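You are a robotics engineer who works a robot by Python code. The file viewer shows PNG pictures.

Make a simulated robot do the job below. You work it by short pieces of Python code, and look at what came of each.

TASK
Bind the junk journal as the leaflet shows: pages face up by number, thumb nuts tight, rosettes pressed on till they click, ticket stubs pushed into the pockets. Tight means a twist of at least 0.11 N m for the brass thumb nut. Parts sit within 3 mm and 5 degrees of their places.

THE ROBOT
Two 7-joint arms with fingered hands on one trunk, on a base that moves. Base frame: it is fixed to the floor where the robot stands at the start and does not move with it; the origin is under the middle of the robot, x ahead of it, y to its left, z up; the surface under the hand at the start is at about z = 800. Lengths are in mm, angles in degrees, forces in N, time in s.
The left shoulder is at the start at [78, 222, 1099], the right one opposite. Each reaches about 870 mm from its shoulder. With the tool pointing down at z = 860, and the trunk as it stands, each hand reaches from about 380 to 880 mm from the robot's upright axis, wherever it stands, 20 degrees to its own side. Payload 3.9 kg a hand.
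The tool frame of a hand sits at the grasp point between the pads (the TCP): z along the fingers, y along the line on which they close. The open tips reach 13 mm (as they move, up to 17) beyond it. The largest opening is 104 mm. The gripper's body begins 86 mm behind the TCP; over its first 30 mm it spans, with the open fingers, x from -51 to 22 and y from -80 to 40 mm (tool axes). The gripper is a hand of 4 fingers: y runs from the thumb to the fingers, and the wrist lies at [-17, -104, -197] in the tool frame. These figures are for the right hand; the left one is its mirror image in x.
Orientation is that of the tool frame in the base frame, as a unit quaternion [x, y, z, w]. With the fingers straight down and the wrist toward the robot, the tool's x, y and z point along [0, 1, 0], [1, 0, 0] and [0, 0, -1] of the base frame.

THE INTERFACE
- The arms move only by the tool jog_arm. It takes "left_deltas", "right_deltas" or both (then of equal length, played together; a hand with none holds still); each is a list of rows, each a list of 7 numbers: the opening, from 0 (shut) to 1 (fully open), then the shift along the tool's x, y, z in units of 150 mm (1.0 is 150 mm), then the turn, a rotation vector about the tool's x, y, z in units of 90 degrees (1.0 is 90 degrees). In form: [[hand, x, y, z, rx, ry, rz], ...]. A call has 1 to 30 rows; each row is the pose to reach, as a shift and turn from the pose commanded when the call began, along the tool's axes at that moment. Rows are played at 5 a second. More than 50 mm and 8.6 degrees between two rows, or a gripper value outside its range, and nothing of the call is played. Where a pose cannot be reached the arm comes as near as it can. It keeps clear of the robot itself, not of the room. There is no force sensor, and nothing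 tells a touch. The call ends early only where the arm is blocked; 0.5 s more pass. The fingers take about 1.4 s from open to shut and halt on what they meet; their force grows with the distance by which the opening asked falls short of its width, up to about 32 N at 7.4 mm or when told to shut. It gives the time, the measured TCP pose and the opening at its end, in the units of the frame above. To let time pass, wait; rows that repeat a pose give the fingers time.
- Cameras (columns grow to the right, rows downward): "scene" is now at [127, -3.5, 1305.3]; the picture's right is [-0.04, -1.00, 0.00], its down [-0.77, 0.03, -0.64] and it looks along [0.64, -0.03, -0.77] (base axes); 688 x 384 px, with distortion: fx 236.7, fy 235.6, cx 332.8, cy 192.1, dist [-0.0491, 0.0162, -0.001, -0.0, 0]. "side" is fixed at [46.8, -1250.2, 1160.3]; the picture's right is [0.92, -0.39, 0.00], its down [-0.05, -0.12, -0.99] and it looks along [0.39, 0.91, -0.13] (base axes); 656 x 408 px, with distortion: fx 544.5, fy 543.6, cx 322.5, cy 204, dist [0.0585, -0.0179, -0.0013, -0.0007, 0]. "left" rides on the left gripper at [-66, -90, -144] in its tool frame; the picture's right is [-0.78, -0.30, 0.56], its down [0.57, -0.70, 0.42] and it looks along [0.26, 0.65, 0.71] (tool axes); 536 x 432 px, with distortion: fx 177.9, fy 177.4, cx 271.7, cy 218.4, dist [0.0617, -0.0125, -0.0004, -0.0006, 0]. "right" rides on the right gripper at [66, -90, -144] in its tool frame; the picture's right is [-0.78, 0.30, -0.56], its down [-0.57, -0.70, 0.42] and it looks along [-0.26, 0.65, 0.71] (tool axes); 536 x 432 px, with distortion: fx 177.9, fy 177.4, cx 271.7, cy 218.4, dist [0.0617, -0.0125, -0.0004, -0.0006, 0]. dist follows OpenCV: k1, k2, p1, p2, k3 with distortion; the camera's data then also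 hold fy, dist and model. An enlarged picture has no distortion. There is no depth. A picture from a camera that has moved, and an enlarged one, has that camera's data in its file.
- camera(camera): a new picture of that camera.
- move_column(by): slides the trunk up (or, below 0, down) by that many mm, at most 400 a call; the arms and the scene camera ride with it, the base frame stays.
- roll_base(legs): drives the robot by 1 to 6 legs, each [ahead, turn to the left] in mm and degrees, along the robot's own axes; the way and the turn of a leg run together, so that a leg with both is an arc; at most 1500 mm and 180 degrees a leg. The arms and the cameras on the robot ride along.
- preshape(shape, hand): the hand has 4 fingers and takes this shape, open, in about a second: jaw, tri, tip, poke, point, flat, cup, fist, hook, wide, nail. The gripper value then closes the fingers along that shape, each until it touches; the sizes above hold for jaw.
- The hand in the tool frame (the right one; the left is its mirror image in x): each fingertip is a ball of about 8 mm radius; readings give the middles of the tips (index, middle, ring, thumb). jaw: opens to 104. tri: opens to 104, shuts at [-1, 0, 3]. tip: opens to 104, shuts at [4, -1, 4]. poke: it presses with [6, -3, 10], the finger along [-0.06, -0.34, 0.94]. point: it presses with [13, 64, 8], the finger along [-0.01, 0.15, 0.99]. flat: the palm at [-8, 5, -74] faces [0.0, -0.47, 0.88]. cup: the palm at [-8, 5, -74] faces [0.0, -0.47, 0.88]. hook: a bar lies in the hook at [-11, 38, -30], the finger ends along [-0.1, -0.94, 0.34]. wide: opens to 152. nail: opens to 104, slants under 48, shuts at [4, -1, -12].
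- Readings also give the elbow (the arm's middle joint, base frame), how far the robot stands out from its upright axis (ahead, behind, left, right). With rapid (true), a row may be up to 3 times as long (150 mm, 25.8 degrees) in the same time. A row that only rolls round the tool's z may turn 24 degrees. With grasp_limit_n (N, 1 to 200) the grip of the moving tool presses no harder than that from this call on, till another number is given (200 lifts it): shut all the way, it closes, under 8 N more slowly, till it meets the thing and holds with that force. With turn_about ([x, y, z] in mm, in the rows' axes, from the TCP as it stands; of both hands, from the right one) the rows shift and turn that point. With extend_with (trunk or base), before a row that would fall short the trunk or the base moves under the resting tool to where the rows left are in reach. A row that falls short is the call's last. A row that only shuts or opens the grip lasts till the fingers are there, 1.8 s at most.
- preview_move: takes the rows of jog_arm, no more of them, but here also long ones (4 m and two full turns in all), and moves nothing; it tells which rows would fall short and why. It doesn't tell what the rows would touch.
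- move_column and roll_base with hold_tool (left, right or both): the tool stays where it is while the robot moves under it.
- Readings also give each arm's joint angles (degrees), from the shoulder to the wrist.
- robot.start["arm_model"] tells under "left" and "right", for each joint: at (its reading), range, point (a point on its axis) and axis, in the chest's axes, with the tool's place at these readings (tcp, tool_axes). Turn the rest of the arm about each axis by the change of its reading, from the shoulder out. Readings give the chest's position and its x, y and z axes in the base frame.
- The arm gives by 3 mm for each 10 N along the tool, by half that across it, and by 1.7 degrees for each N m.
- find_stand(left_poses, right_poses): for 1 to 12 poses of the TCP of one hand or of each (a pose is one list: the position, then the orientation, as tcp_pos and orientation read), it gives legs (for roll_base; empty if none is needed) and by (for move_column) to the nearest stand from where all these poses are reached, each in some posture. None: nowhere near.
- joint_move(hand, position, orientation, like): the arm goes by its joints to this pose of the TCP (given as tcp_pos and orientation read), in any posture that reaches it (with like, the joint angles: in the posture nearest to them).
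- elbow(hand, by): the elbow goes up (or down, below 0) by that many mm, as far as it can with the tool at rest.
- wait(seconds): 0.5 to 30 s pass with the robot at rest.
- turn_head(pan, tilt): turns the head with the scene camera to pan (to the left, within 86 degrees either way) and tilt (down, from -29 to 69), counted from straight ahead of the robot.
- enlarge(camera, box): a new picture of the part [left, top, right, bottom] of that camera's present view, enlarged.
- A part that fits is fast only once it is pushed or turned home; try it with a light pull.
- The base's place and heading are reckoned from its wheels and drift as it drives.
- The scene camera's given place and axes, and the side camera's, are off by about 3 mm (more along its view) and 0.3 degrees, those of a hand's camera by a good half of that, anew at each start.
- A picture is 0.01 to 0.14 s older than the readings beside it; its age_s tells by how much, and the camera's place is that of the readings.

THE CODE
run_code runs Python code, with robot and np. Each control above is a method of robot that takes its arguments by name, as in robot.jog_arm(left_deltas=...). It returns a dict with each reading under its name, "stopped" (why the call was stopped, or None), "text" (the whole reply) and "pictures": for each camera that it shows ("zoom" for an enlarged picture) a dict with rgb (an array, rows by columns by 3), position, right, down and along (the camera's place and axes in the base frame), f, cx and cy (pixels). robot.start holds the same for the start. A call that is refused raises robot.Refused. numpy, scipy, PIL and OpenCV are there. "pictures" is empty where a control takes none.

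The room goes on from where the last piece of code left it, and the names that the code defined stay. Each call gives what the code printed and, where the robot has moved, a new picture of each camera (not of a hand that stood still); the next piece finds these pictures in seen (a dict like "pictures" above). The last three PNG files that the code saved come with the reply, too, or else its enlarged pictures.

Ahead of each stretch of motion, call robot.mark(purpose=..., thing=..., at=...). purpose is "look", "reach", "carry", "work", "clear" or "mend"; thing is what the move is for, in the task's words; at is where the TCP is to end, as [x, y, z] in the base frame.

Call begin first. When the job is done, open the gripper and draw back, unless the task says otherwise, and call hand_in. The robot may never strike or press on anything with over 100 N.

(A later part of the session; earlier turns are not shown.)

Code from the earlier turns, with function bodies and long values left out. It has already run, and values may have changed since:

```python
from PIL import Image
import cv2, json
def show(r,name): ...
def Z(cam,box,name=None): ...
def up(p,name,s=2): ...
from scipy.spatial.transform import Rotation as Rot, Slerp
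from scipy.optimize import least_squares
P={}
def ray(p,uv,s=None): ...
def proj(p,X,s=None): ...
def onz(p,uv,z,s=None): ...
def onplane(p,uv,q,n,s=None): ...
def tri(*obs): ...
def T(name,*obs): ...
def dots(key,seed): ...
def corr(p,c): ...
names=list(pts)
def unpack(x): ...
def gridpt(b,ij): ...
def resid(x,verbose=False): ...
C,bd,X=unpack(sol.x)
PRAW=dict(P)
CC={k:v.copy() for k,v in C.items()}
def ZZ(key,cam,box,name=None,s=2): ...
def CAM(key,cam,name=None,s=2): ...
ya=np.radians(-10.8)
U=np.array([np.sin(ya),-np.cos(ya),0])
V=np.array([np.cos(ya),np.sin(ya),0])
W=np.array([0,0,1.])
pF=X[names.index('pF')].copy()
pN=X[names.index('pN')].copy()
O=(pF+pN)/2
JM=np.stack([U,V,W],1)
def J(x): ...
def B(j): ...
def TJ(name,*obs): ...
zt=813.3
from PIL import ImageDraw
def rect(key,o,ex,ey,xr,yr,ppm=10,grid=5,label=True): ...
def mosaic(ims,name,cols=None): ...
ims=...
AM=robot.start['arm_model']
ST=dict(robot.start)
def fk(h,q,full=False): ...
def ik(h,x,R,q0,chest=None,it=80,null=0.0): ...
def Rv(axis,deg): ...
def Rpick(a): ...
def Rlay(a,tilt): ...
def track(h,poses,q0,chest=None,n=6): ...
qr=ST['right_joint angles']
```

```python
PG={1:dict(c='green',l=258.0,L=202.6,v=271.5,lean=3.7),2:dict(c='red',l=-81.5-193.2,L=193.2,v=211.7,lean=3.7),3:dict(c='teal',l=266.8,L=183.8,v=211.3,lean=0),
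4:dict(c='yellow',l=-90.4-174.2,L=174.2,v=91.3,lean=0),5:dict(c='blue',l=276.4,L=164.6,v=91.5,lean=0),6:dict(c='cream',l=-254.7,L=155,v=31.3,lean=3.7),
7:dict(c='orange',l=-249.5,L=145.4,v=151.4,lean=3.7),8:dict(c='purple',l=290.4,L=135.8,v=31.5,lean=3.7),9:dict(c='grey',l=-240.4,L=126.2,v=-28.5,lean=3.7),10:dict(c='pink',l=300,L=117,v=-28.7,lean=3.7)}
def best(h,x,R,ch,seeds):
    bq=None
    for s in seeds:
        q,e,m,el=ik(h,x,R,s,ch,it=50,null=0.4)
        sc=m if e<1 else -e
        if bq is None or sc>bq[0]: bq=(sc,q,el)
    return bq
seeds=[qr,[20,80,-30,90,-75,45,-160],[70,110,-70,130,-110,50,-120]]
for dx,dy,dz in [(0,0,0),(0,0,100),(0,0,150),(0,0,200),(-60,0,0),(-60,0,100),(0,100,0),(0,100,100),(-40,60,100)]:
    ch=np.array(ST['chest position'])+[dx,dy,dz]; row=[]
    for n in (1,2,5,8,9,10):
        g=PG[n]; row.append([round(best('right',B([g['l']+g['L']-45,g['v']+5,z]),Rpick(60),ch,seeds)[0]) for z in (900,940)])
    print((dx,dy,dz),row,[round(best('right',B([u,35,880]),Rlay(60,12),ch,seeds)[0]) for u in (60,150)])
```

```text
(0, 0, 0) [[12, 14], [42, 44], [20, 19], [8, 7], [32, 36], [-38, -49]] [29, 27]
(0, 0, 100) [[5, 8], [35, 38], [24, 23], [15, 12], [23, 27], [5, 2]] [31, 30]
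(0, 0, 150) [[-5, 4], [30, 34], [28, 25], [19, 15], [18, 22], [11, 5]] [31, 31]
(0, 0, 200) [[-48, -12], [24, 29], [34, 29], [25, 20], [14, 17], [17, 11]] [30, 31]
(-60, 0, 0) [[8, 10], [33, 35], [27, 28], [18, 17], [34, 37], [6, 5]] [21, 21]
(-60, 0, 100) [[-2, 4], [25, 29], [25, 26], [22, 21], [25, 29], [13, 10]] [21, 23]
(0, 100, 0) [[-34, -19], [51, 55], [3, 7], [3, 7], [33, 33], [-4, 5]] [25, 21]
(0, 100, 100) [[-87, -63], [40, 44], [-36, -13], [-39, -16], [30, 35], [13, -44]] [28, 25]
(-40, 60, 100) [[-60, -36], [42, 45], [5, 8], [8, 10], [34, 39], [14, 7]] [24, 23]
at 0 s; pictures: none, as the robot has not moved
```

```python
print('washer1',J(onz('d3',(587,116),814.8)),'washer2',J(onz('d2',(413,201),814.8)))
ZZ('lf','scene',[265,35,400,155]); ZZ('lfd','side',[370,150,490,300])
TJ('leaf TL',('lf',(313,49)),('lfd',(536,60)))
TJ('leaf BL',('s2',(152,75)),('r1',(451,78)))
print('leaf BR',J(onz('lfd',(556,768),802)))
TJ('stub1 tl',('s2',(806,89)),('l2',(441,112)))
TJ('stub1 tr',('s2',(877,93)),('l2',(517,72)))
for n,uv in [('holder1 bl',(774,234)),('holder1 br',(893,243)),('holder2 bl',(972,253)),('holder2 br',(1095,262)),('rail1 near',(275,477)),('rail2 near',(473,498))]: print(n,J(onz('s2',uv,813.3)))
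for n,k,uv in [('plate NL','s3',(268,732)),('plate FR','d2',(1143,731)),('plate near','s1',(600,681))]: print(n,J(onz(k,uv,813.3)))
print('plate bottom',J(onplane('d2',(1143,762),onz('d2',(1143,731),813.3),U)))
print('table NL',J(onz('s3',(62,747),800)))
ZZ('t4','scene',[325,130,400,172],'a.png')
ZZ('t5','left',[380,115,510,215],'b.png')
ZZ('t6','right',[0,0,150,150],'c.png')
```

```text
washer1 [-196.5    64.49  814.8 ] washer2 [-186.52  298.14  814.8 ]
leaf TL J [-119.07  487.62 1065.94] B [ 919.46  142.16 1065.94] [0.22 0.22]
leaf BL J [-121.78  342.26  802.81] B [777.19 172.07 802.81] [0.37 0.37]
leaf BR [298.23 340.48 802.  ]
stub1 tl J [119.06 287.99 867.12] B [678.75 -54.34 867.12] [0.68 0.68]
stub1 tr J [141.11 286.32 867.72] B [672.97 -75.69 867.72] [0.66 0.66]
holder1 bl [111.14 278.83 813.3 ]
holder1 br [150.02 280.11 813.3 ]
holder2 bl [175.8  279.04 813.3 ]
holder2 br [215.38 280.49 813.3 ]
rail1 near [-21.41 151.93 813.3 ]
rail2 near [ 38.42 152.3  813.3 ]
plate NL [-294.32  -79.24  813.3 ]
plate FR [482.97 319.73 813.3 ]
plate near [ 62.11 -77.65 813.3 ]
plate bottom [482.97 320.   805.08]
table NL [-386.22  -92.64  800.  ]
at 0 s; pictures: a.png, b.png, c.png
```

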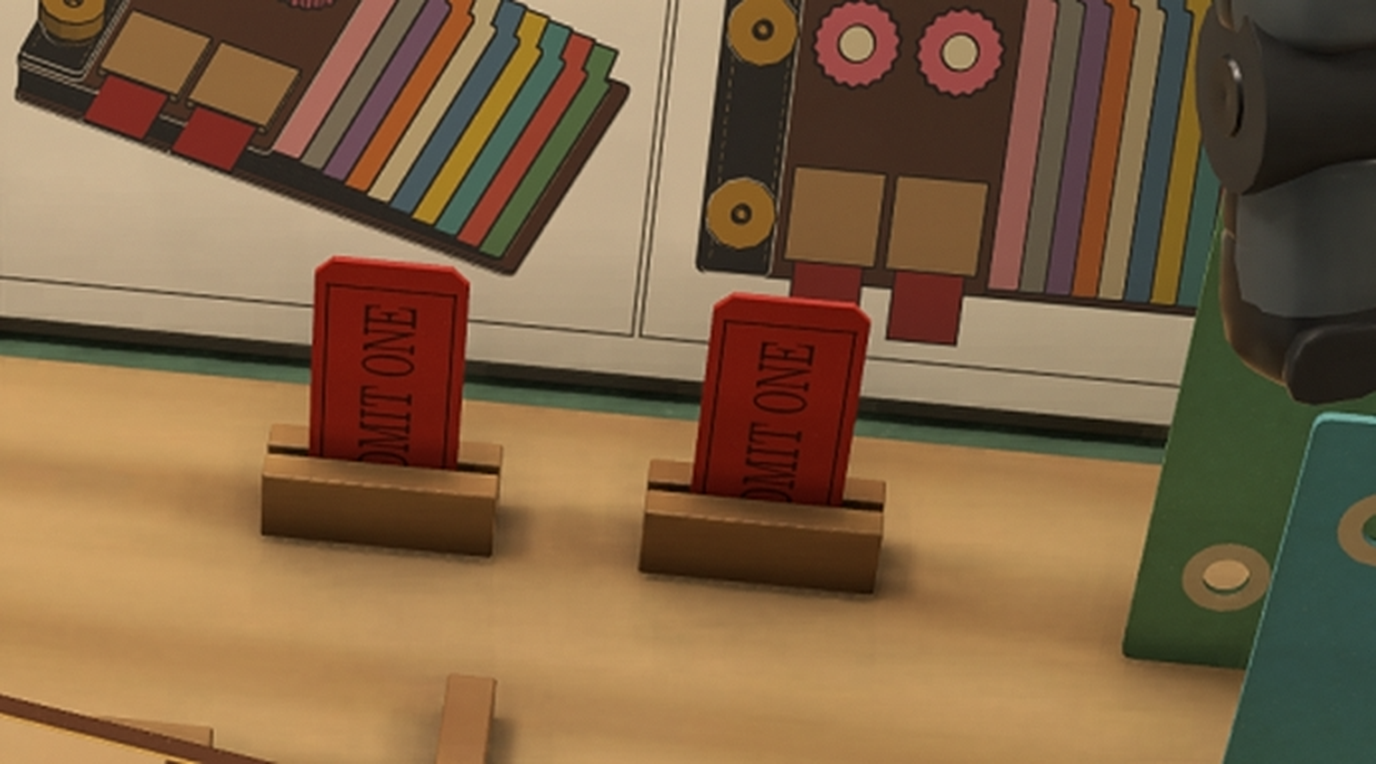

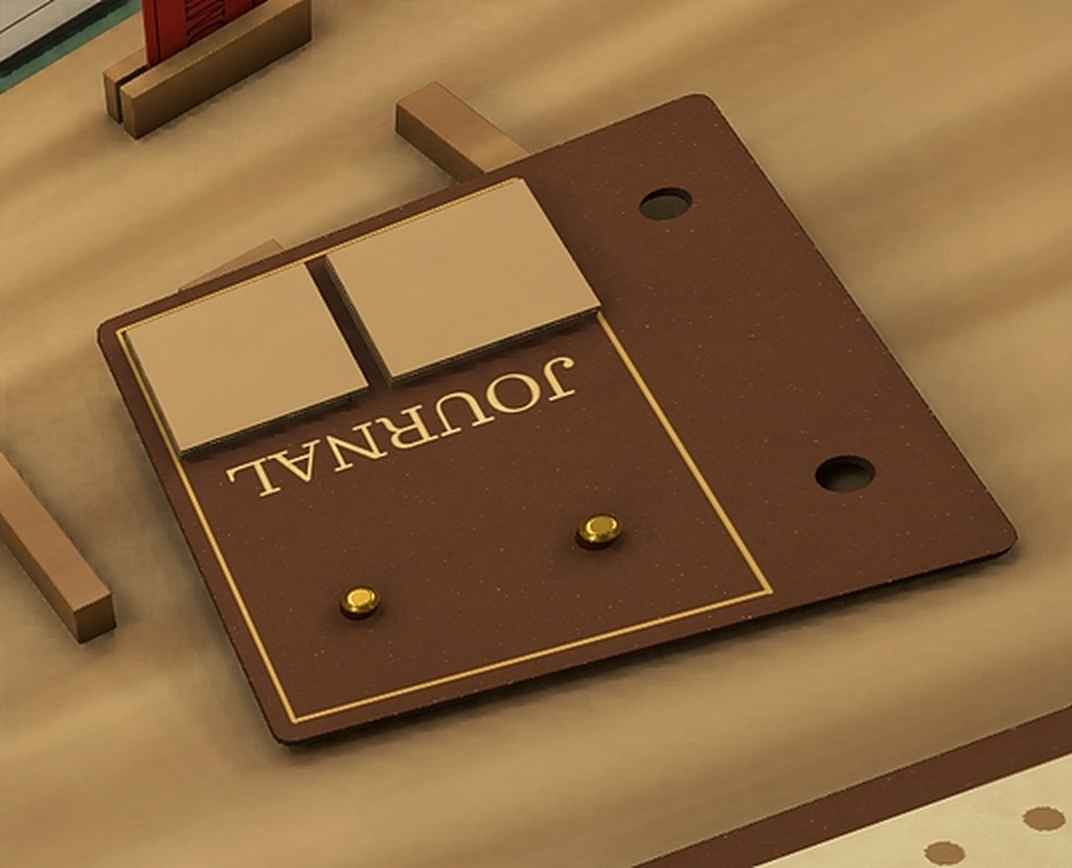

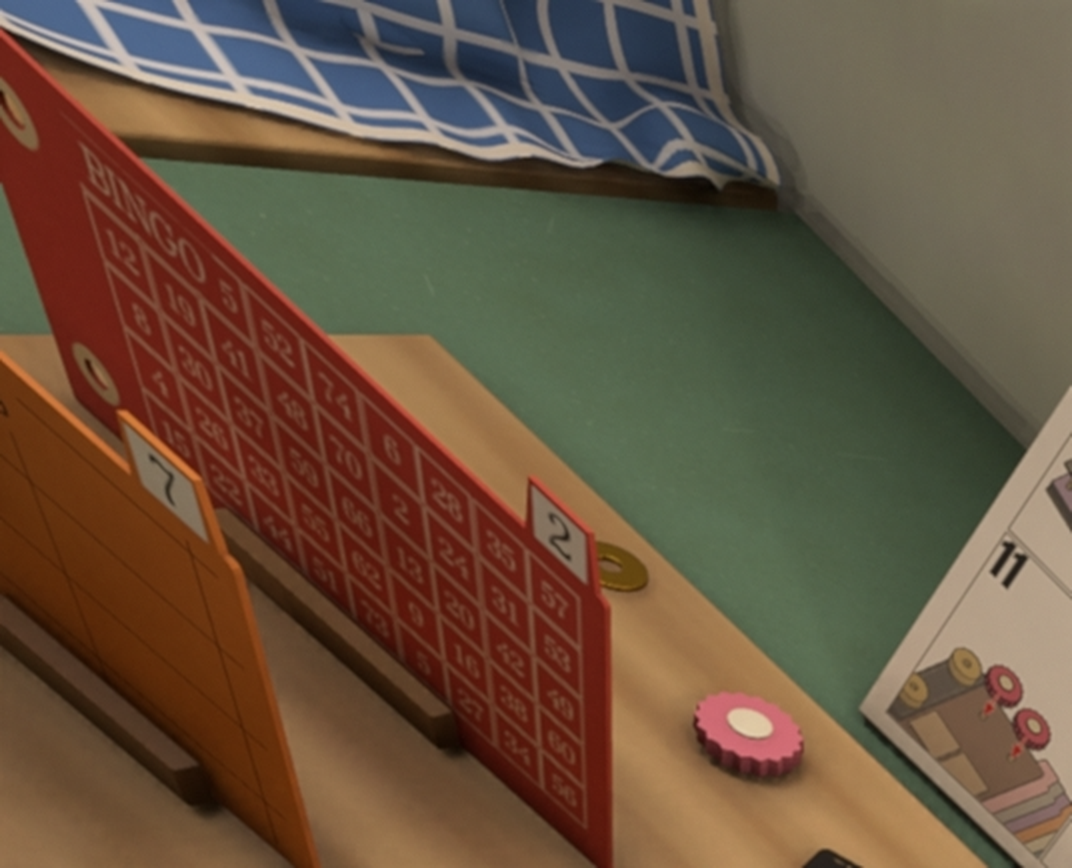

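```python
LAST=dict(ST)
def meas(h,r=None):
    r=r or LAST; return np.array(r[h+'_tcp_pos'],float),Rot.from_quat(r[h+'_orientation']).as_matrix()
Rdown=np.array([[0,1,0],[1,0,0],[0,0,-1.]])
CMD={'left':[np.array([448.3,234.9,1022.1]),Rdown.copy(),1.0],'right':[np.array([503.7,-127.8,1046.1]),Rdown.copy(),1.0]}
def wp(x=None,R=None,g=None,v=200,w=36,t=0): return dict(x=x,R=R,g=g,v=v,w=w,t=t)
def plan(h,wps,tau=0.5,start=None):
    x,R,g=start or CMD[h]; dt=0.02; xs=[x]; qs=[Rot.from_matrix(R).as_quat()]; gs=[g]
    for w in wps:
        x1=x if w['x'] is None else np.asarray(w['x'],float); R1=R if w['R'] is None else w['R']; g1=g if w['g'] is None else w['g']
        rv=Rot.from_matrix(R1@R.T).as_rotvec()
        Tt=max(np.linalg.norm(x1-x)/w['v'],np.degrees(np.linalg.norm(rv))/w['w'],abs(g1-g)*1.4,w['t'],dt); n=int(np.ceil(Tt/dt))
        for s in np.arange(1,n+1)/n:
            xs.append(x+(x1-x)*s); q=Rot.from_matrix(Rot.from_rotvec(rv*s).as_matrix()@R).as_quat()
            qs.append(q if q@qs[-1]>0 else -q); gs.append(g+(g1-g)*s)
        x,R,g=x1,R1,g1
    A=np.c_[np.array(xs),np.array(qs),np.array(gs)]; k=max(1,int(tau/dt))
    A=np.vstack([np.repeat(A[:1],k,0),A,np.repeat(A[-1:],k,0)])
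    cs=np.vstack([np.zeros(8),np.cumsum(A,0)]); A=(cs[k:]-cs[:-k])/k
    n=max(1,int(np.ceil((len(A)-1)*dt/0.2))); idx=np.linspace(0,len(A)-1,n+1)[1:]
    A=np.stack([np.interp(idx,np.arange(len(A)),A[:,j]) for j in range(8)],1)
    out=[(a[:3],Rot.from_quat(a[3:7]).as_matrix(),float(np.clip(a[7],0,1))) for a in A]; out[-1]=(x,R,g)
    return out
def torows(poses,c):
    return [[float(g)]+list(map(float,c[1].T@(x-c[0])/150))+list(map(float,Rot.from_matrix(c[1].T@R).as_rotvec()/(np.pi/2))) for x,R,g in poses]
def status(hs=('left','right')):
    for h in hs:
        x,R=meas(h); print(h,'J',J(x),'err',JM.T@(x-CMD[h][0]),'rot',np.degrees(JM.T@Rot.from_matrix(R@CMD[h][1].T).as_rotvec()),'gap',LAST[h+'_finger_gap'],'q',np.round(LAST[h+'_joint angles']))
    print('t',LAST['clock'],'chest',LAST['chest position'],'stopped',LAST['stopped'])
def play(left=None,right=None,quiet=False,**kw):
    global LAST
    ps={h:p for h,p in (('left',left),('right',right)) if p}
    n=max(len(p) for p in ps.values())
    for h in ps: ps[h]=list(ps[h])+[ps[h][-1]]*(n-len(ps[h]))
    nc=-(-n//30); cuts=np.linspace(0,n,nc+1).round().astype(int)
    for a,b in zip(cuts[:-1],cuts[1:]):
        r=robot.jog_arm(**{h+'_deltas':torows(p[a:b],CMD[h]) for h,p in ps.items()},**kw); LAST=r
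        for h,p in ps.items(): CMD[h]=list(p[b-1])
        bad=r['stopped'] or any(np.linalg.norm(meas(h)[0]-CMD[h][0])>12 for h in ps)
        if bad:
            print('!!',r['text']); status(ps); raise RuntimeError('stopped')
    if not quiet: status(ps)
    return r
def preview(left=None,right=None):
    ps={h:p for h,p in (('left',left),('right',right)) if p}
    n=max(len(p) for p in ps.values())
    for h in ps: ps[h]=list(ps[h])+[ps[h][-1]]*(n-len(ps[h]))
    idx=np.unique(np.linspace(0,n-1,min(n,30)).round().astype(int))
    r=robot.preview_move(**{h+'_deltas':torows([p[i] for i in idx],CMD[h]) for h,p in ps.items()}); print(n,'rows:',r['text']); return r
def mark(p,t,at): robot.mark(purpose=p,thing=t,at=[round(float(v),1) for v in at])
def pageframe(n):
    g=PG[n]; Rl=Rv(U,-g['lean']); up_=Rl@W; nrm=Rl@(-V)
    o=B([g['l']+13.2,g['v']+0.75,813.3])+51*up_
    return o,np.stack([U,up_,nrm],1)      # origin between the holes, mid-thickness; axes u,v,n
def gripR(a):
    a=np.radians(a); z=np.array([-np.cos(a),-np.sin(a),0]); y=np.array([0,0,-1.]); return np.stack([np.cross(y,z),y,z],1)
def pickpose(n,gu,gv=36,a=62):
    o,Rp=pageframe(n); return o+Rp@np.array([gu,gv,0]),Rp@gripR(a)
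xg,Rg=pickpose(1,130); print(J(xg),JM.T@Rg)
pre=xg-Rg[:,2]*45
pr=plan('right',[wp(pre+[0,0,45]+25*U,Rg,0.4),wp(pre,Rg,0.3,v=120)])
pl=plan('left',[wp([345,440,1060],None,None)])
preview(pl,pr)
lay=B([130,36,915])
seq=pr+plan('right',[wp(xg),wp(xg+[0,0,105]),wp(lay,Rlay(62,12))],start=pr[-1])
preview(None,seq)
```

```text
[401.2  277.86 900.12] [[-0.88  0.   -0.47]
 [ 0.03  1.   -0.06]
 [ 0.47 -0.06 -0.88]]
12 rows: left hand would fall short: row 7, 8, 9, 10, 11, 12 (row 7: joint 7 at its end (1 is at the shoulder); short by 10.0 mm and 0.0 degrees; another posture of the arm reaches the last pose; with extend_with the robot looks for a place from which the rows are in reach)
left fingertips at the last pose, as now bent (base frame): [[404.0, 428.0, 1057.0], [405.0, 451.0, 1056.0], [405.0, 475.0, 1060.0], [285.0, 440.0, 1059.0]]
right fingertips at the last pose, as now bent (base frame): [[674.0, -351.0, 939.0], [670.0, -370.0, 927.0], [665.0, -393.0, 919.0], [555.0, -340.0, 943.0]]
31 rows: every row is in reach
right fingertips at the last pose, as now bent (base frame): [[431.0, -20.0, 855.0], [416.0, -37.0, 858.0], [404.0, -57.0, 864.0], [430.0, -6.0, 974.0]]
at 0 s; pictures: scene, side
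```

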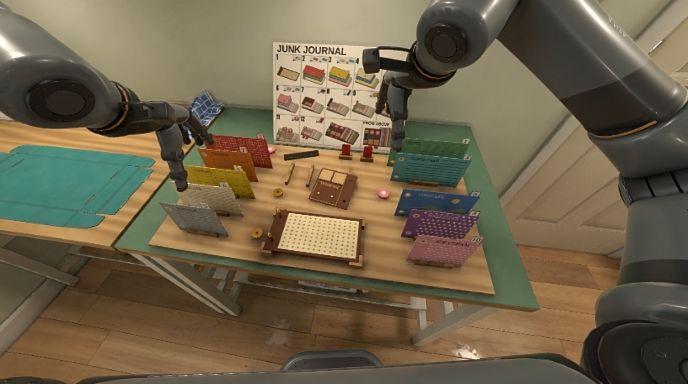

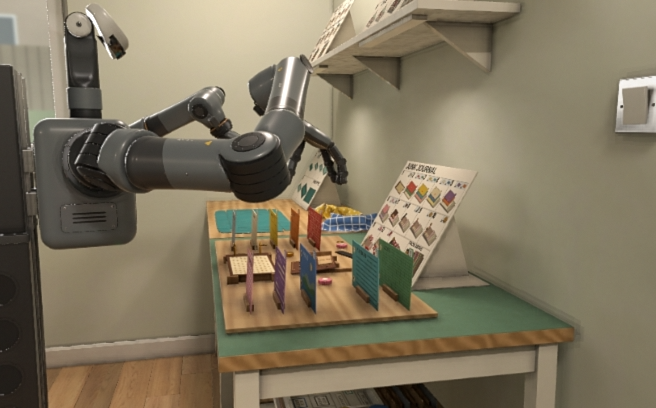

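```python
def handcam(h,x,R):
    sx=-1 if h=='left' else 1
    p0=ST['pictures'][h]; x0,R0=meas(h,ST)
    return dict(position=x+R@np.array([66*sx,-90,-144.]),right=R@R0.T@p0['right'],down=R@R0.T@p0['down'],along=R@R0.T@p0['along'],f=177.9,cx=271.7,cy=218.4)
ql=ST['left_joint angles']
for xyz in [(430,420,1040),(400,430,1060),(480,400,1080),(380,450,1000)]:
    for yaw in (0,-25,-50):
        R=Rv(W,yaw)@Rdown; x=np.array(xyz,float)
        q,e,m,el=track('left',[(x,R)],ql)[0]; c=handcam('left',x,R)
        print(xyz,yaw,q.round(),round(e),round(m),'cam',J(c['position']).round(),'tcpJ',J(x).round(),proj(c,[pF,pN,B([100,0,850])]).round().tolist())
```

```text
(430, 420, 1040) 0 [ -26.   81.   53.  110.  -92.   81. -172.] 4 0 cam [-219. -121. 1184.] tcpJ [-300.  -45. 1040.] [[524.0, 157.0], [582.0, 192.0], [676.0, 132.0]]
(430, 420, 1040) -25 [  -5.   73.   40.  102.  -88.   92. -172.] 164 0 cam [-258. -149. 1184.] tcpJ [-300.  -45. 1040.] [[416.0, 137.0], [459.0, 147.0], [479.0, 103.0]]
(430, 420, 1040) -50 [  14.   66.   30.   90.  -87.  107. -172.] 298 0 cam [-306. -157. 1184.] tcpJ [-300.  -45. 1040.] [[343.0, 146.0], [374.0, 143.0], [372.0, 116.0]]
(400, 430, 1060) 0 [ -29.   78.   60.  112.  -90.   87. -172.] 17 0 cam [-223. -153. 1204.] tcpJ [-304.  -77. 1060.] [[501.0, 152.0], [548.0, 182.0], [627.0, 129.0]]
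(400, 430, 1060) -25 [  -7.   71.   47.  103.  -87.   98. -172.] 166 0 cam [-263. -180. 1204.] tcpJ [-304.  -77. 1060.] [[401.0, 140.0], [437.0, 148.0], [457.0, 109.0]]
(400, 430, 1060) -50 [  12.   66.   37.   91.  -86.  113. -172.] 292 0 cam [-310. -188. 1204.] tcpJ [-304.  -77. 1060.] [[334.0, 152.0], [361.0, 150.0], [361.0, 124.0]]
(480, 400, 1080) 0 [ -12.   94.   38.  101.  -87.   79. -169.] 0 3 cam [-208.  -68. 1224.] tcpJ [-290.    8. 1080.] [[539.0, 205.0], [600.0, 250.0], [694.0, 192.0]]
(480, 400, 1080) -25 [  14.   79.   24.   94.  -87.   92. -172.] 143 0 cam [-248.  -96. 1224.] tcpJ [-290.    8. 1080.] [[441.0, 165.0], [490.0, 179.0], [508.0, 132.0]]
(480, 400, 1080) -50 [  30.   70.   16.   81.  -87.  106. -172.] 284 0 cam [-296. -104. 1224.] tcpJ [-290.    8. 1080.] [[369.0, 160.0], [404.0, 159.0], [398.0, 129.0]]
(380, 450, 1000) 0 [ -37.   68.   60.  116.  -93.   80. -172.] 51 0 cam [-239. -176. 1144.] tcpJ [-320. -100. 1000.] [[518.0, 103.0], [576.0, 128.0], [672.0, 63.0]]
(380, 450, 1000) -25 [ -18.   64.   51.  106.  -88.   93. -172.] 207 0 cam [-278. -203. 1144.] tcpJ [-320. -100. 1000.] [[394.0, 107.0], [433.0, 111.0], [455.0, 72.0]]
(380, 450, 1000) -50 [  -0.   62.   41.   94.  -87.  108. -172.] 336 0 cam [-326. -211. 1144.] tcpJ [-320. -100. 1000.] [[319.0, 130.0], [346.0, 125.0], [348.0, 101.0]]
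at 0 s; pictures: none, as the robot has not moved
```

```python
ch0=np.array(ST['chest position'])
def park_res(q):
    x,R,ps,ax=fk('left',q,True); x=x+ch0; c=handcam('left',x,R); uv=proj(c,[pF,pN,B([60,0,870])]); r=[]
    r+=list(np.clip(np.abs(uv[:,0]-272)-170,0,None)); r+=list(np.clip(np.abs(uv[:,1]-218)-130,0,None))
    for pt,rad in [(x,10),(x+R@[0,65,0],10),(x+R@[0,-65,0],10),(c['position'],30),(ps[5]+ch0,60)]:
        j=J(pt); r.append(max(0,j[0]+rad+235)); r.append(max(0,1050+rad-j[2]))
    r.append(np.linalg.norm(c['position']-pN)*0.01)
    rg=np.array(AM['left']['range']); r+=list(np.clip(18-np.minimum(q-rg[:,0],rg[:,1]-q),0,None)); r+=list((q-np.array(ql))*0.04)
    return np.array(r)
s=least_squares(park_res,np.array(ql,float)); xL,RL=fk('left',s.x); xL=xL+ch0; c=handcam('left',xL,RL)
print(s.x,xL,J(xL),RL,J(c['position']),proj(c,[pF,pN,B([100,0,850])]),Rot.from_matrix(RL@Rdown.T).as_rotvec(degrees=True))
pl=plan('left',[wp(xL,RL,None,v=130)]); preview(pl,pr)
```

```text
[  10.37   70.2    25.5    92.44  -84.89   87.4  -154.01] [ 503.67  370.03 1068.05] [-264.99   36.49 1068.05] [[-0.18  0.98 -0.02]
 [ 0.78  0.13 -0.61]
 [-0.6  -0.12 -0.79]] [-275.66  -40.75 1232.7 ] [[401.24 306.53]
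 [416.8  348.  ]
 [453.32 328.35]] [-37.43   4.51   9.35]
12 rows: every row is in reach
left fingertips at the last pose, as now bent (base frame): [[563.0, 366.0, 1065.0], [560.0, 383.0, 1050.0], [556.0, 405.0, 1039.0], [444.0, 362.0, 1074.0]]
right fingertips at the last pose, as now bent (base frame): [[674.0, -351.0, 939.0], [670.0, -370.0, 927.0], [665.0, -393.0, 919.0], [555.0, -340.0, 943.0]]
at 0 s; pictures: scene, side
```

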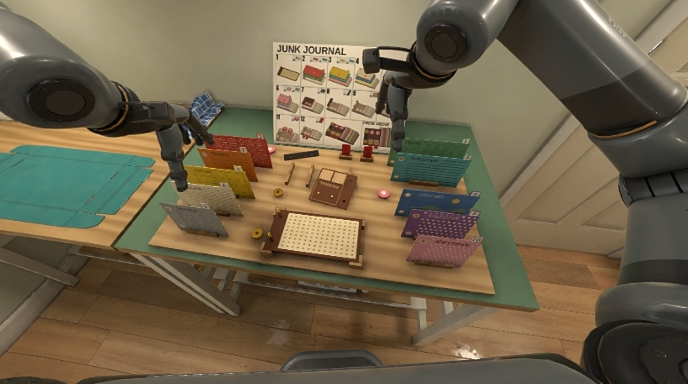

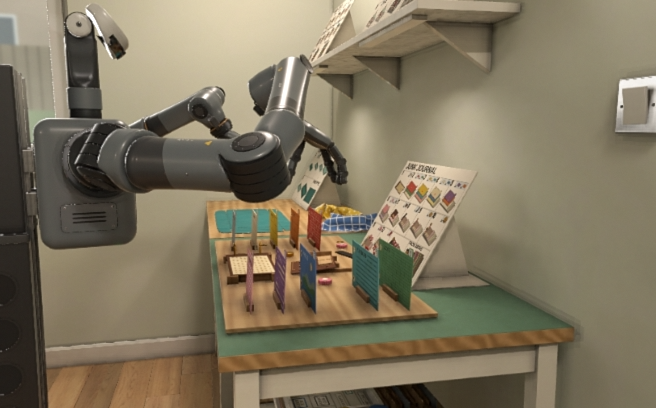

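```python
xL=np.array([503,375,1085.])
pl=plan('left',[wp(xL,RL,None,v=130)])
mark('reach','page 1 (green)',pre)
r=play(pl,pr); print(r['text'])
```

```text
left J [-268.71   36.42 1084.1 ] err [ 1.03  1.52 -0.9 ] rot [ 0.11  0.2  -0.06] gap 103.7 q [  11.   74.   25.   91.  -82.   87. -154.]
right J [422.49 280.57 938.6 ] err [ 0.16  0.14 -1.17] rot [-0.19 -0.31  0.15] gap 29.4 q [  24.   71.   -7.   83.  -94.   64. -158.]
t 2.9 chest [0.6, 0.5, 1097.6] stopped None
clock: 2.9
left_tcp_pos: [504.3, 373.7, 1084.1]
left_orientation: [0.611, 0.723, -0.252, 0.199]
left_finger_gap: 103.7
left_shape: jaw
left_fingertips: [[-11.6, 58.9, 2.8], [10.7, 59.9, 4.0], [35.1, 60.3, 0.6], [-0.5, -59.7, 0.6]]
left_joint angles: [10.9, 73.9, 24.7, 90.6, -81.7, 86.8, -154.4]
left_elbow: [128.2, 502.0, 1036.1]
right_tcp_pos: [614.6, -351.0, 938.6]
right_orientation: [0.752, 0.613, 0.163, -0.178]
right_finger_gap: 29.4
right_shape: jaw
right_fingertips: [[9.1, 23.5, 3.9], [-11.1, 22.1, 4.3], [-31.7, 24.0, 0.7], [0.6, -24.8, 2.9]]
right_joint angles: [23.5, 70.7, -6.9, 83.3, -94.1, 64.4, -157.6]
right_elbow: [173.5, -485.4, 1022.8]
left joints allow a turn about the tool's z of: [10.0, -80.0]
right joints allow a turn about the tool's z of: [130.0, -10.0]
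trunk travel left (down, up): [-550.0, 390.0]
robot x, y, heading: [-1.0, -0.4, -0.0]
stands out: [673.0, 235.0, 599.0, 567.0]
chest position: [0.6, 0.5, 1097.6]
chest axes: [[1.0, 0.0, -0.0001], [0.0, 1.0, 0.0], [0.0001, 0.0, 1.0]]
head pan, tilt: [-2.5, 50.1]
at 3 s; pictures: scene, right, left, side
```

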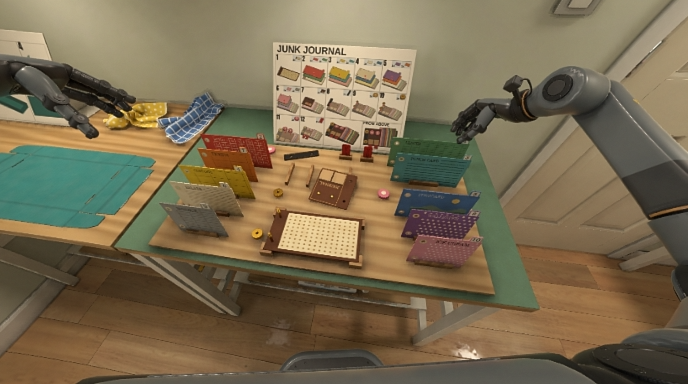

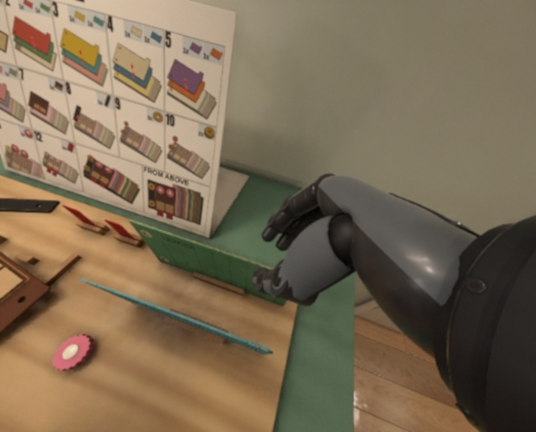

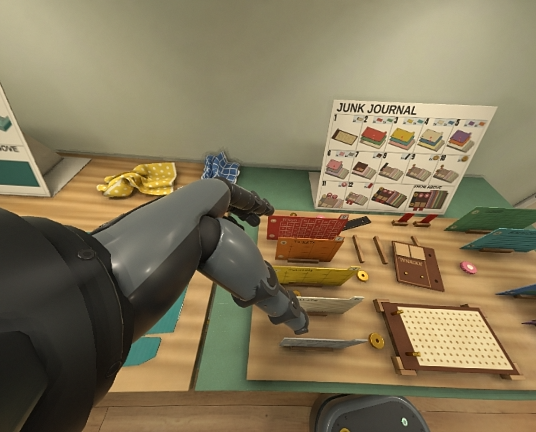

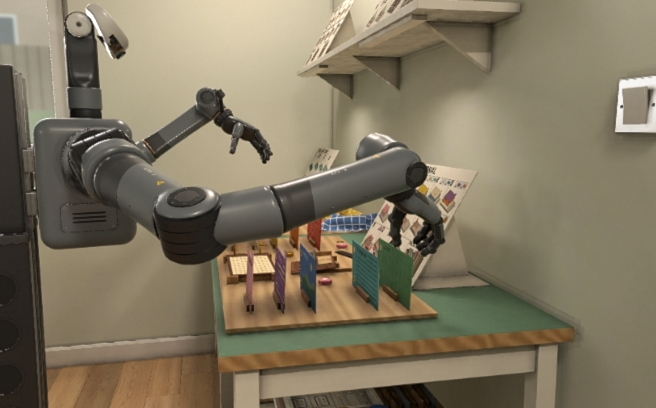

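```python
def tips(h):
    x,R=meas(h); return x+np.array(LAST[h+'_fingertips'])@R.T
def zoomat(key,cam,Xw,name=None,half=None,s=2):
    p=CAM('_full',cam); uv=proj(p,np.atleast_2d(Xw),1); c=(uv.max(0)+uv.min(0))/2; Hh,Ww=p['rgb'].shape[:2]
    hw=max(Ww/12,(uv.max(0)-uv.min(0))[0]/2+6,((uv.max(0)-uv.min(0))[1]/2+6)*Ww/Hh,half or 0); hh=hw*Hh/Ww
    c=np.clip(c,[hw,hh],[Ww-hw,Hh-hh])
    return ZZ(key,cam,np.round([c[0]-hw,c[1]-hh,c[0]+hw,c[1]+hh]).clip(0,[Ww,Hh,Ww,Hh]),name,s)
def over(key,name=None,balls=(),lines=(),marks=(),s=2):
    p=P[key]; im=Image.fromarray(p['rgb']); im=im.resize((im.width*s,im.height*s),Image.LANCZOS); d=ImageDraw.Draw(im)
    for c,r_ in balls:
        u,v=proj(p,c,s); rr=r_*p['f']*s/((c-p['position'])@p['along']); d.ellipse([u-rr,v-rr,u+rr,v+rr],outline=(0,255,255))
    for L in lines:
        d.line([tuple(q) for q in proj(p,np.array(L),s)],fill=(255,0,255))
    for c in marks:
        u,v=proj(p,c,s); d.line([u-6,v,u+6,v],fill=(0,255,0)); d.line([u,v-6,u,v+6],fill=(0,255,0))
    if name: im.save(name)
    return np.array(im)
def outline(n,o,Rp,face=0.75):
    L=PG[n]['L']-13.2; q=np.array([[-13.2,-51],[L,-51],[L,51],[-13.2,51],[-13.2,-51]]); th=np.linspace(0,2*np.pi,25)
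    ls=[q]+[np.c_[7.2*np.cos(th),s_+7.2*np.sin(th)] for s_ in (-33,33)]
    return [o+np.c_[l,np.full(len(l),face)]@Rp.T for l in ls]
tp=tips('right')
zoomat('a','side',tp); over('a','a.png',balls=[(t,8) for t in tp],lines=outline(1,*pageframe(1)))
zoomat('b','scene',tp); over('b','b.png',balls=[(t,8) for t in tp],lines=outline(1,*pageframe(1)))
ZZ('c','scene',[320,60,420,150],'c.png')
```

```text
at 3 s; pictures: a.png, b.png, c.png
```

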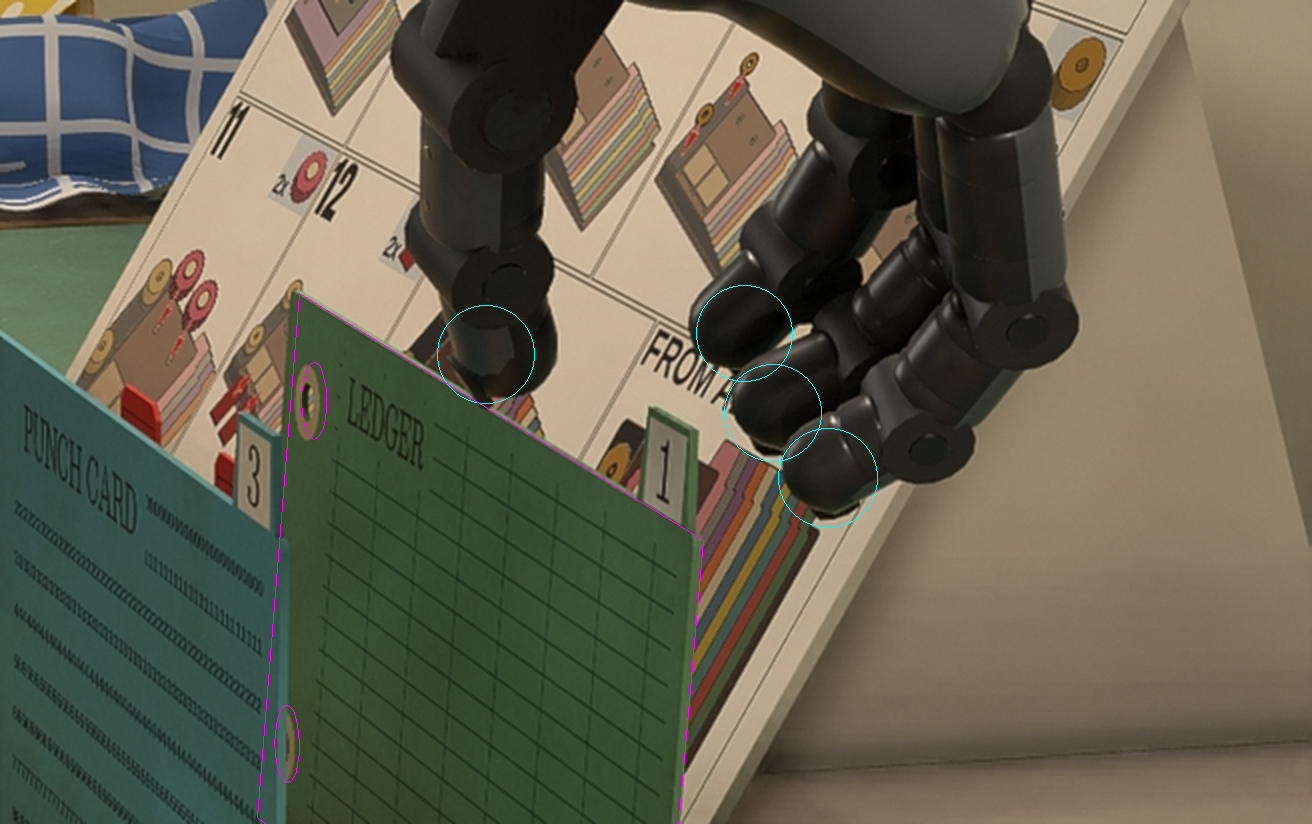

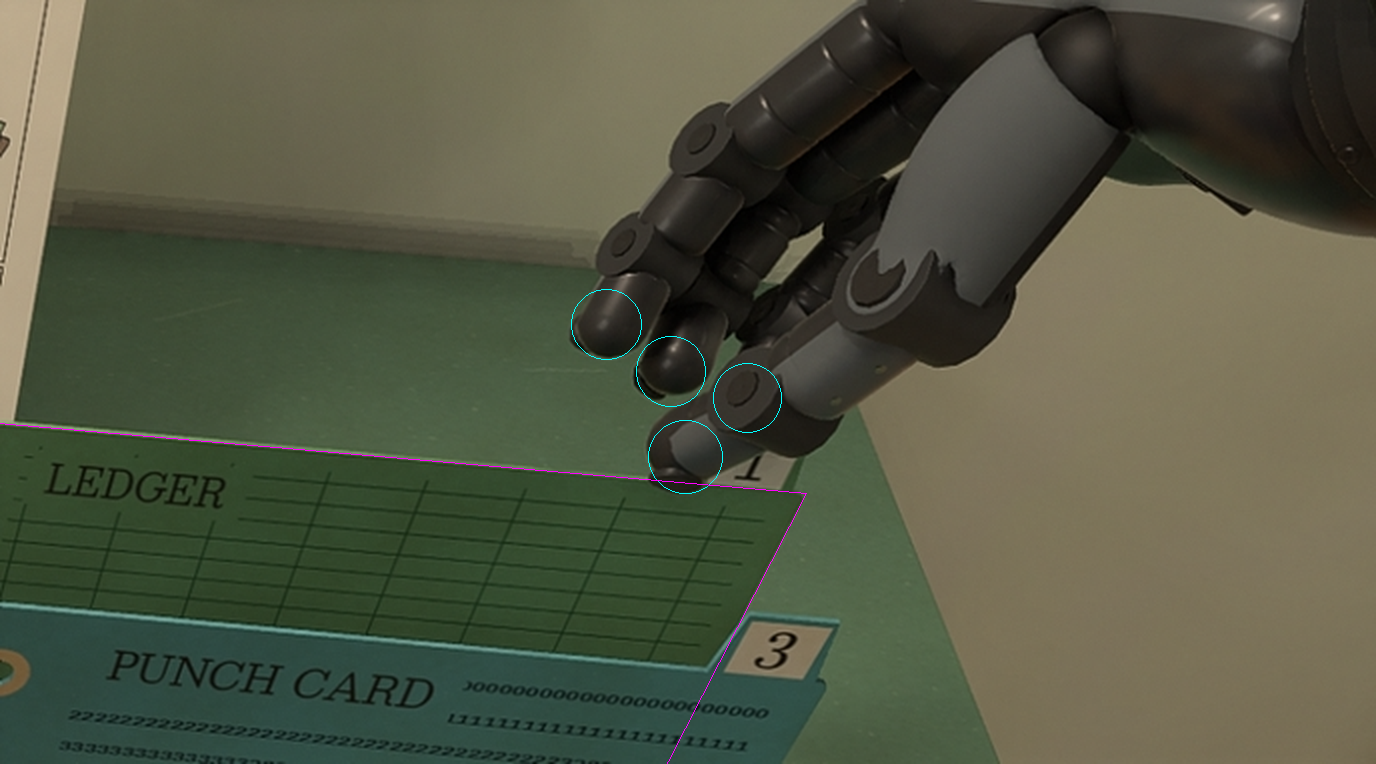

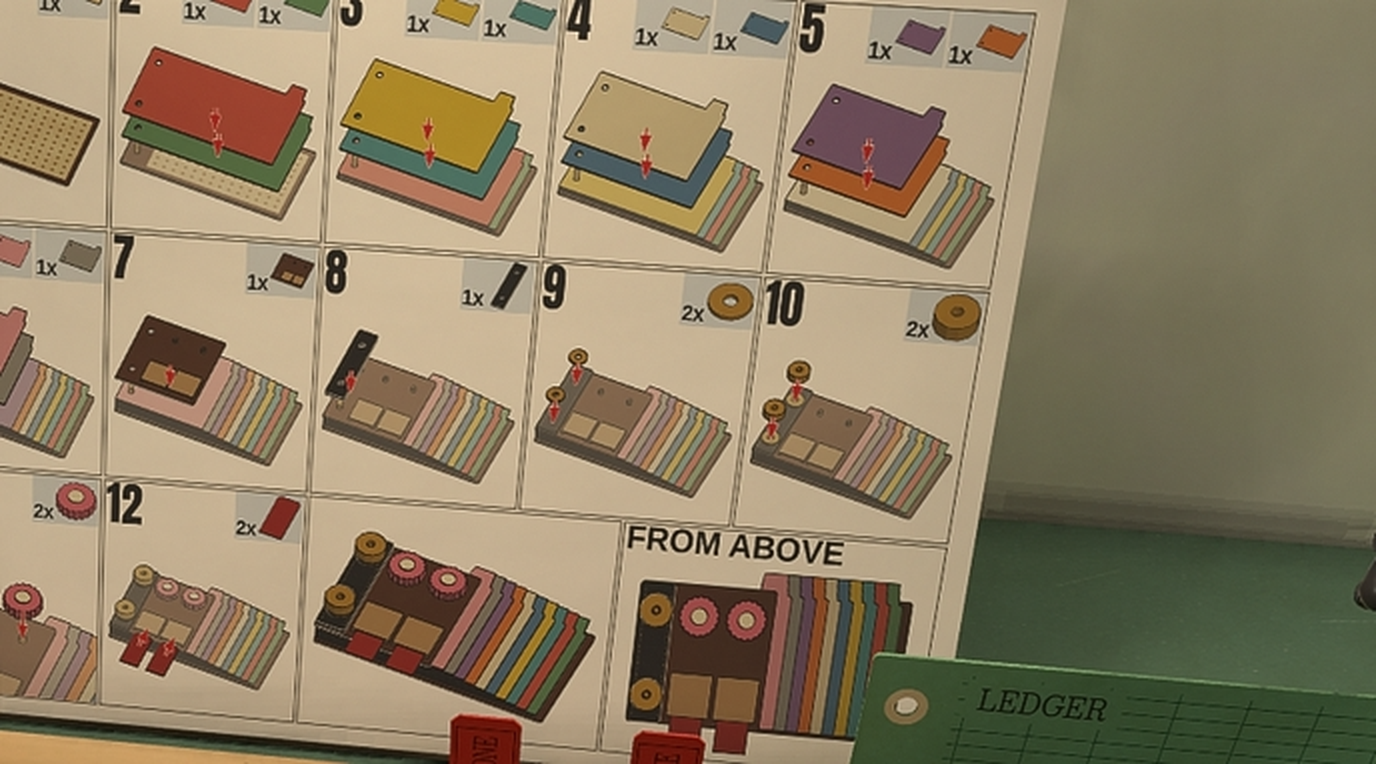

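```python
zoomat('refL','left',[pF,pN,B([90,50,831]),B([90,-50,831]),B([-20,0,831])]); zoomat('refS','scene',[pF,pN,B([100,50,831]),B([100,-50,831]),B([-40,0,831])])
over('refL','b.png',marks=[pF,pN]+list(gridpt(bd,[(0,0),(0,8),(5,0),(5,8)])))
mark('reach','page 1 (green)',xg)
play(None,plan('right',[wp(xg,Rg,0.22,v=70)],tau=0.3)+[(xg,Rg,0.0)])
print(LAST['right_fingertips'])
tp=tips('right')
zoomat('a','side',tp); over('a','a.png',balls=[(t,8) for t in tp],lines=outline(1,*pageframe(1)))
```

```text
right J [402.1  277.49 899.5 ] err [ 0.9  -0.37 -0.62] rot [-0.04 -0.3   0.11] gap 0.1 q [  22.   68.  -10.   86.  -97.   60. -156.]
t 5.9 chest [0.7, 0.4, 1097.6] stopped None
[[6.4, 4.2, 3.7], [-10.8, 5.3, 2.5], [-29.4, 4.5, 0.5], [0.3, -7.6, 1.6]]
at 6 s; pictures: scene, right, side, b.png, a.png
```

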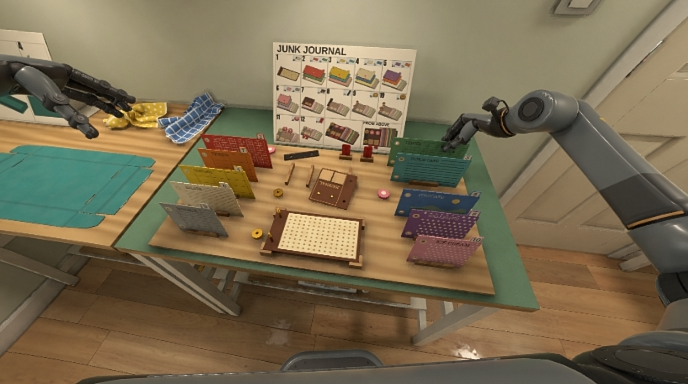

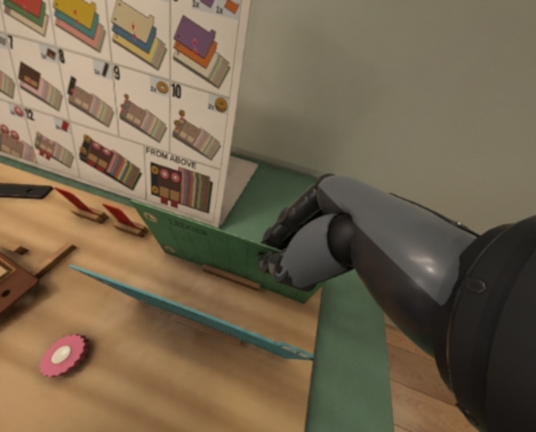

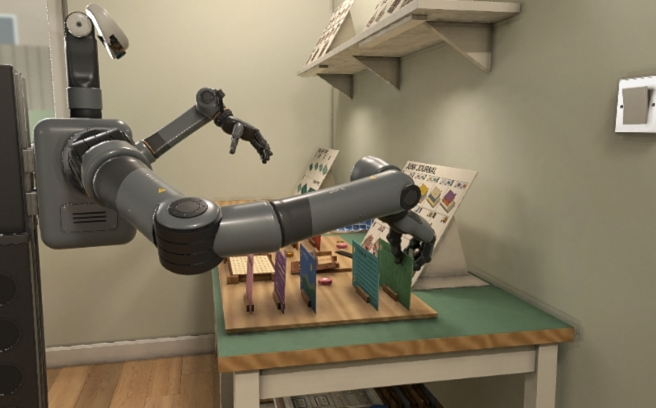

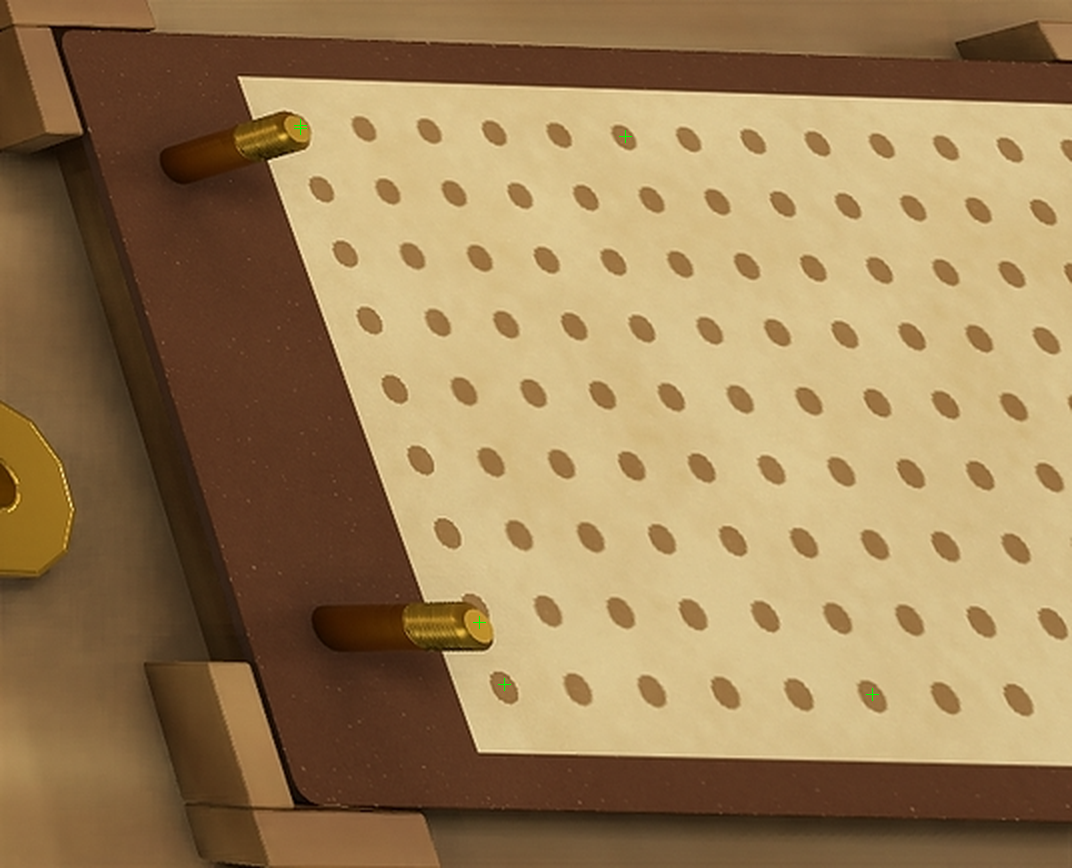

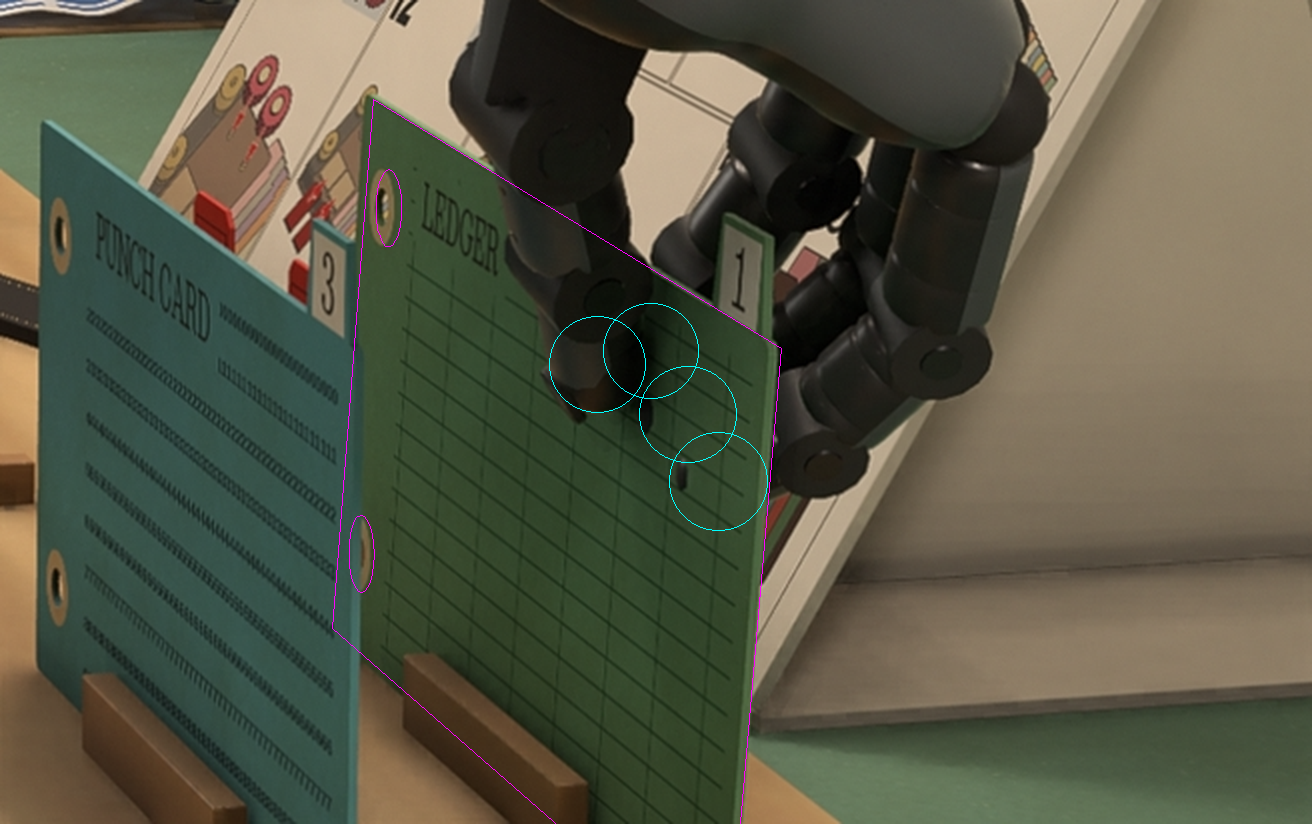

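```python
o,Rp=pageframe(1); HO=(Rg.T@(o-xg),Rg.T@Rp)   # page in the tool frame
def held(c=None):
    c=c or CMD['right']; return c[0]+c[1]@HO[0], c[1]@HO[1]
mark('carry','page 1 (green)',xg+Rp[:,1]*25+[0,0,80])
play(None,plan('right',[wp(xg+Rp[:,1]*25,v=70),wp(xg+Rp[:,1]*25+[0,0,80],v=150)]))
print(LAST['right_fingertips'])
ol=outline(1,*held())
zoomat('a','side',ol[0]); over('a','a.png',lines=ol)
zoomat('b','scene',ol[0]); over('b','b.png',lines=ol)
zoomat('c','right',ol[0]); over('c','c.png',lines=ol)
```

```text
right J [ 402.85  278.35 1004.5 ] err [ 1.65 -1.13 -0.57] rot [-0.12  0.2  -0.06] gap 0.1 q [  32.   72.   -8.   84.  -94.   71. -152.]
t 7.9 chest [0.7, -1.3, 1098.8] stopped None
[[6.8, 5.0, 4.3], [-10.8, 5.3, 2.5], [-29.8, 3.7, 0.6], [0.3, -7.6, 1.6]]
at 8 s; pictures: scene, right, side, a.png, b.png, c.png
```

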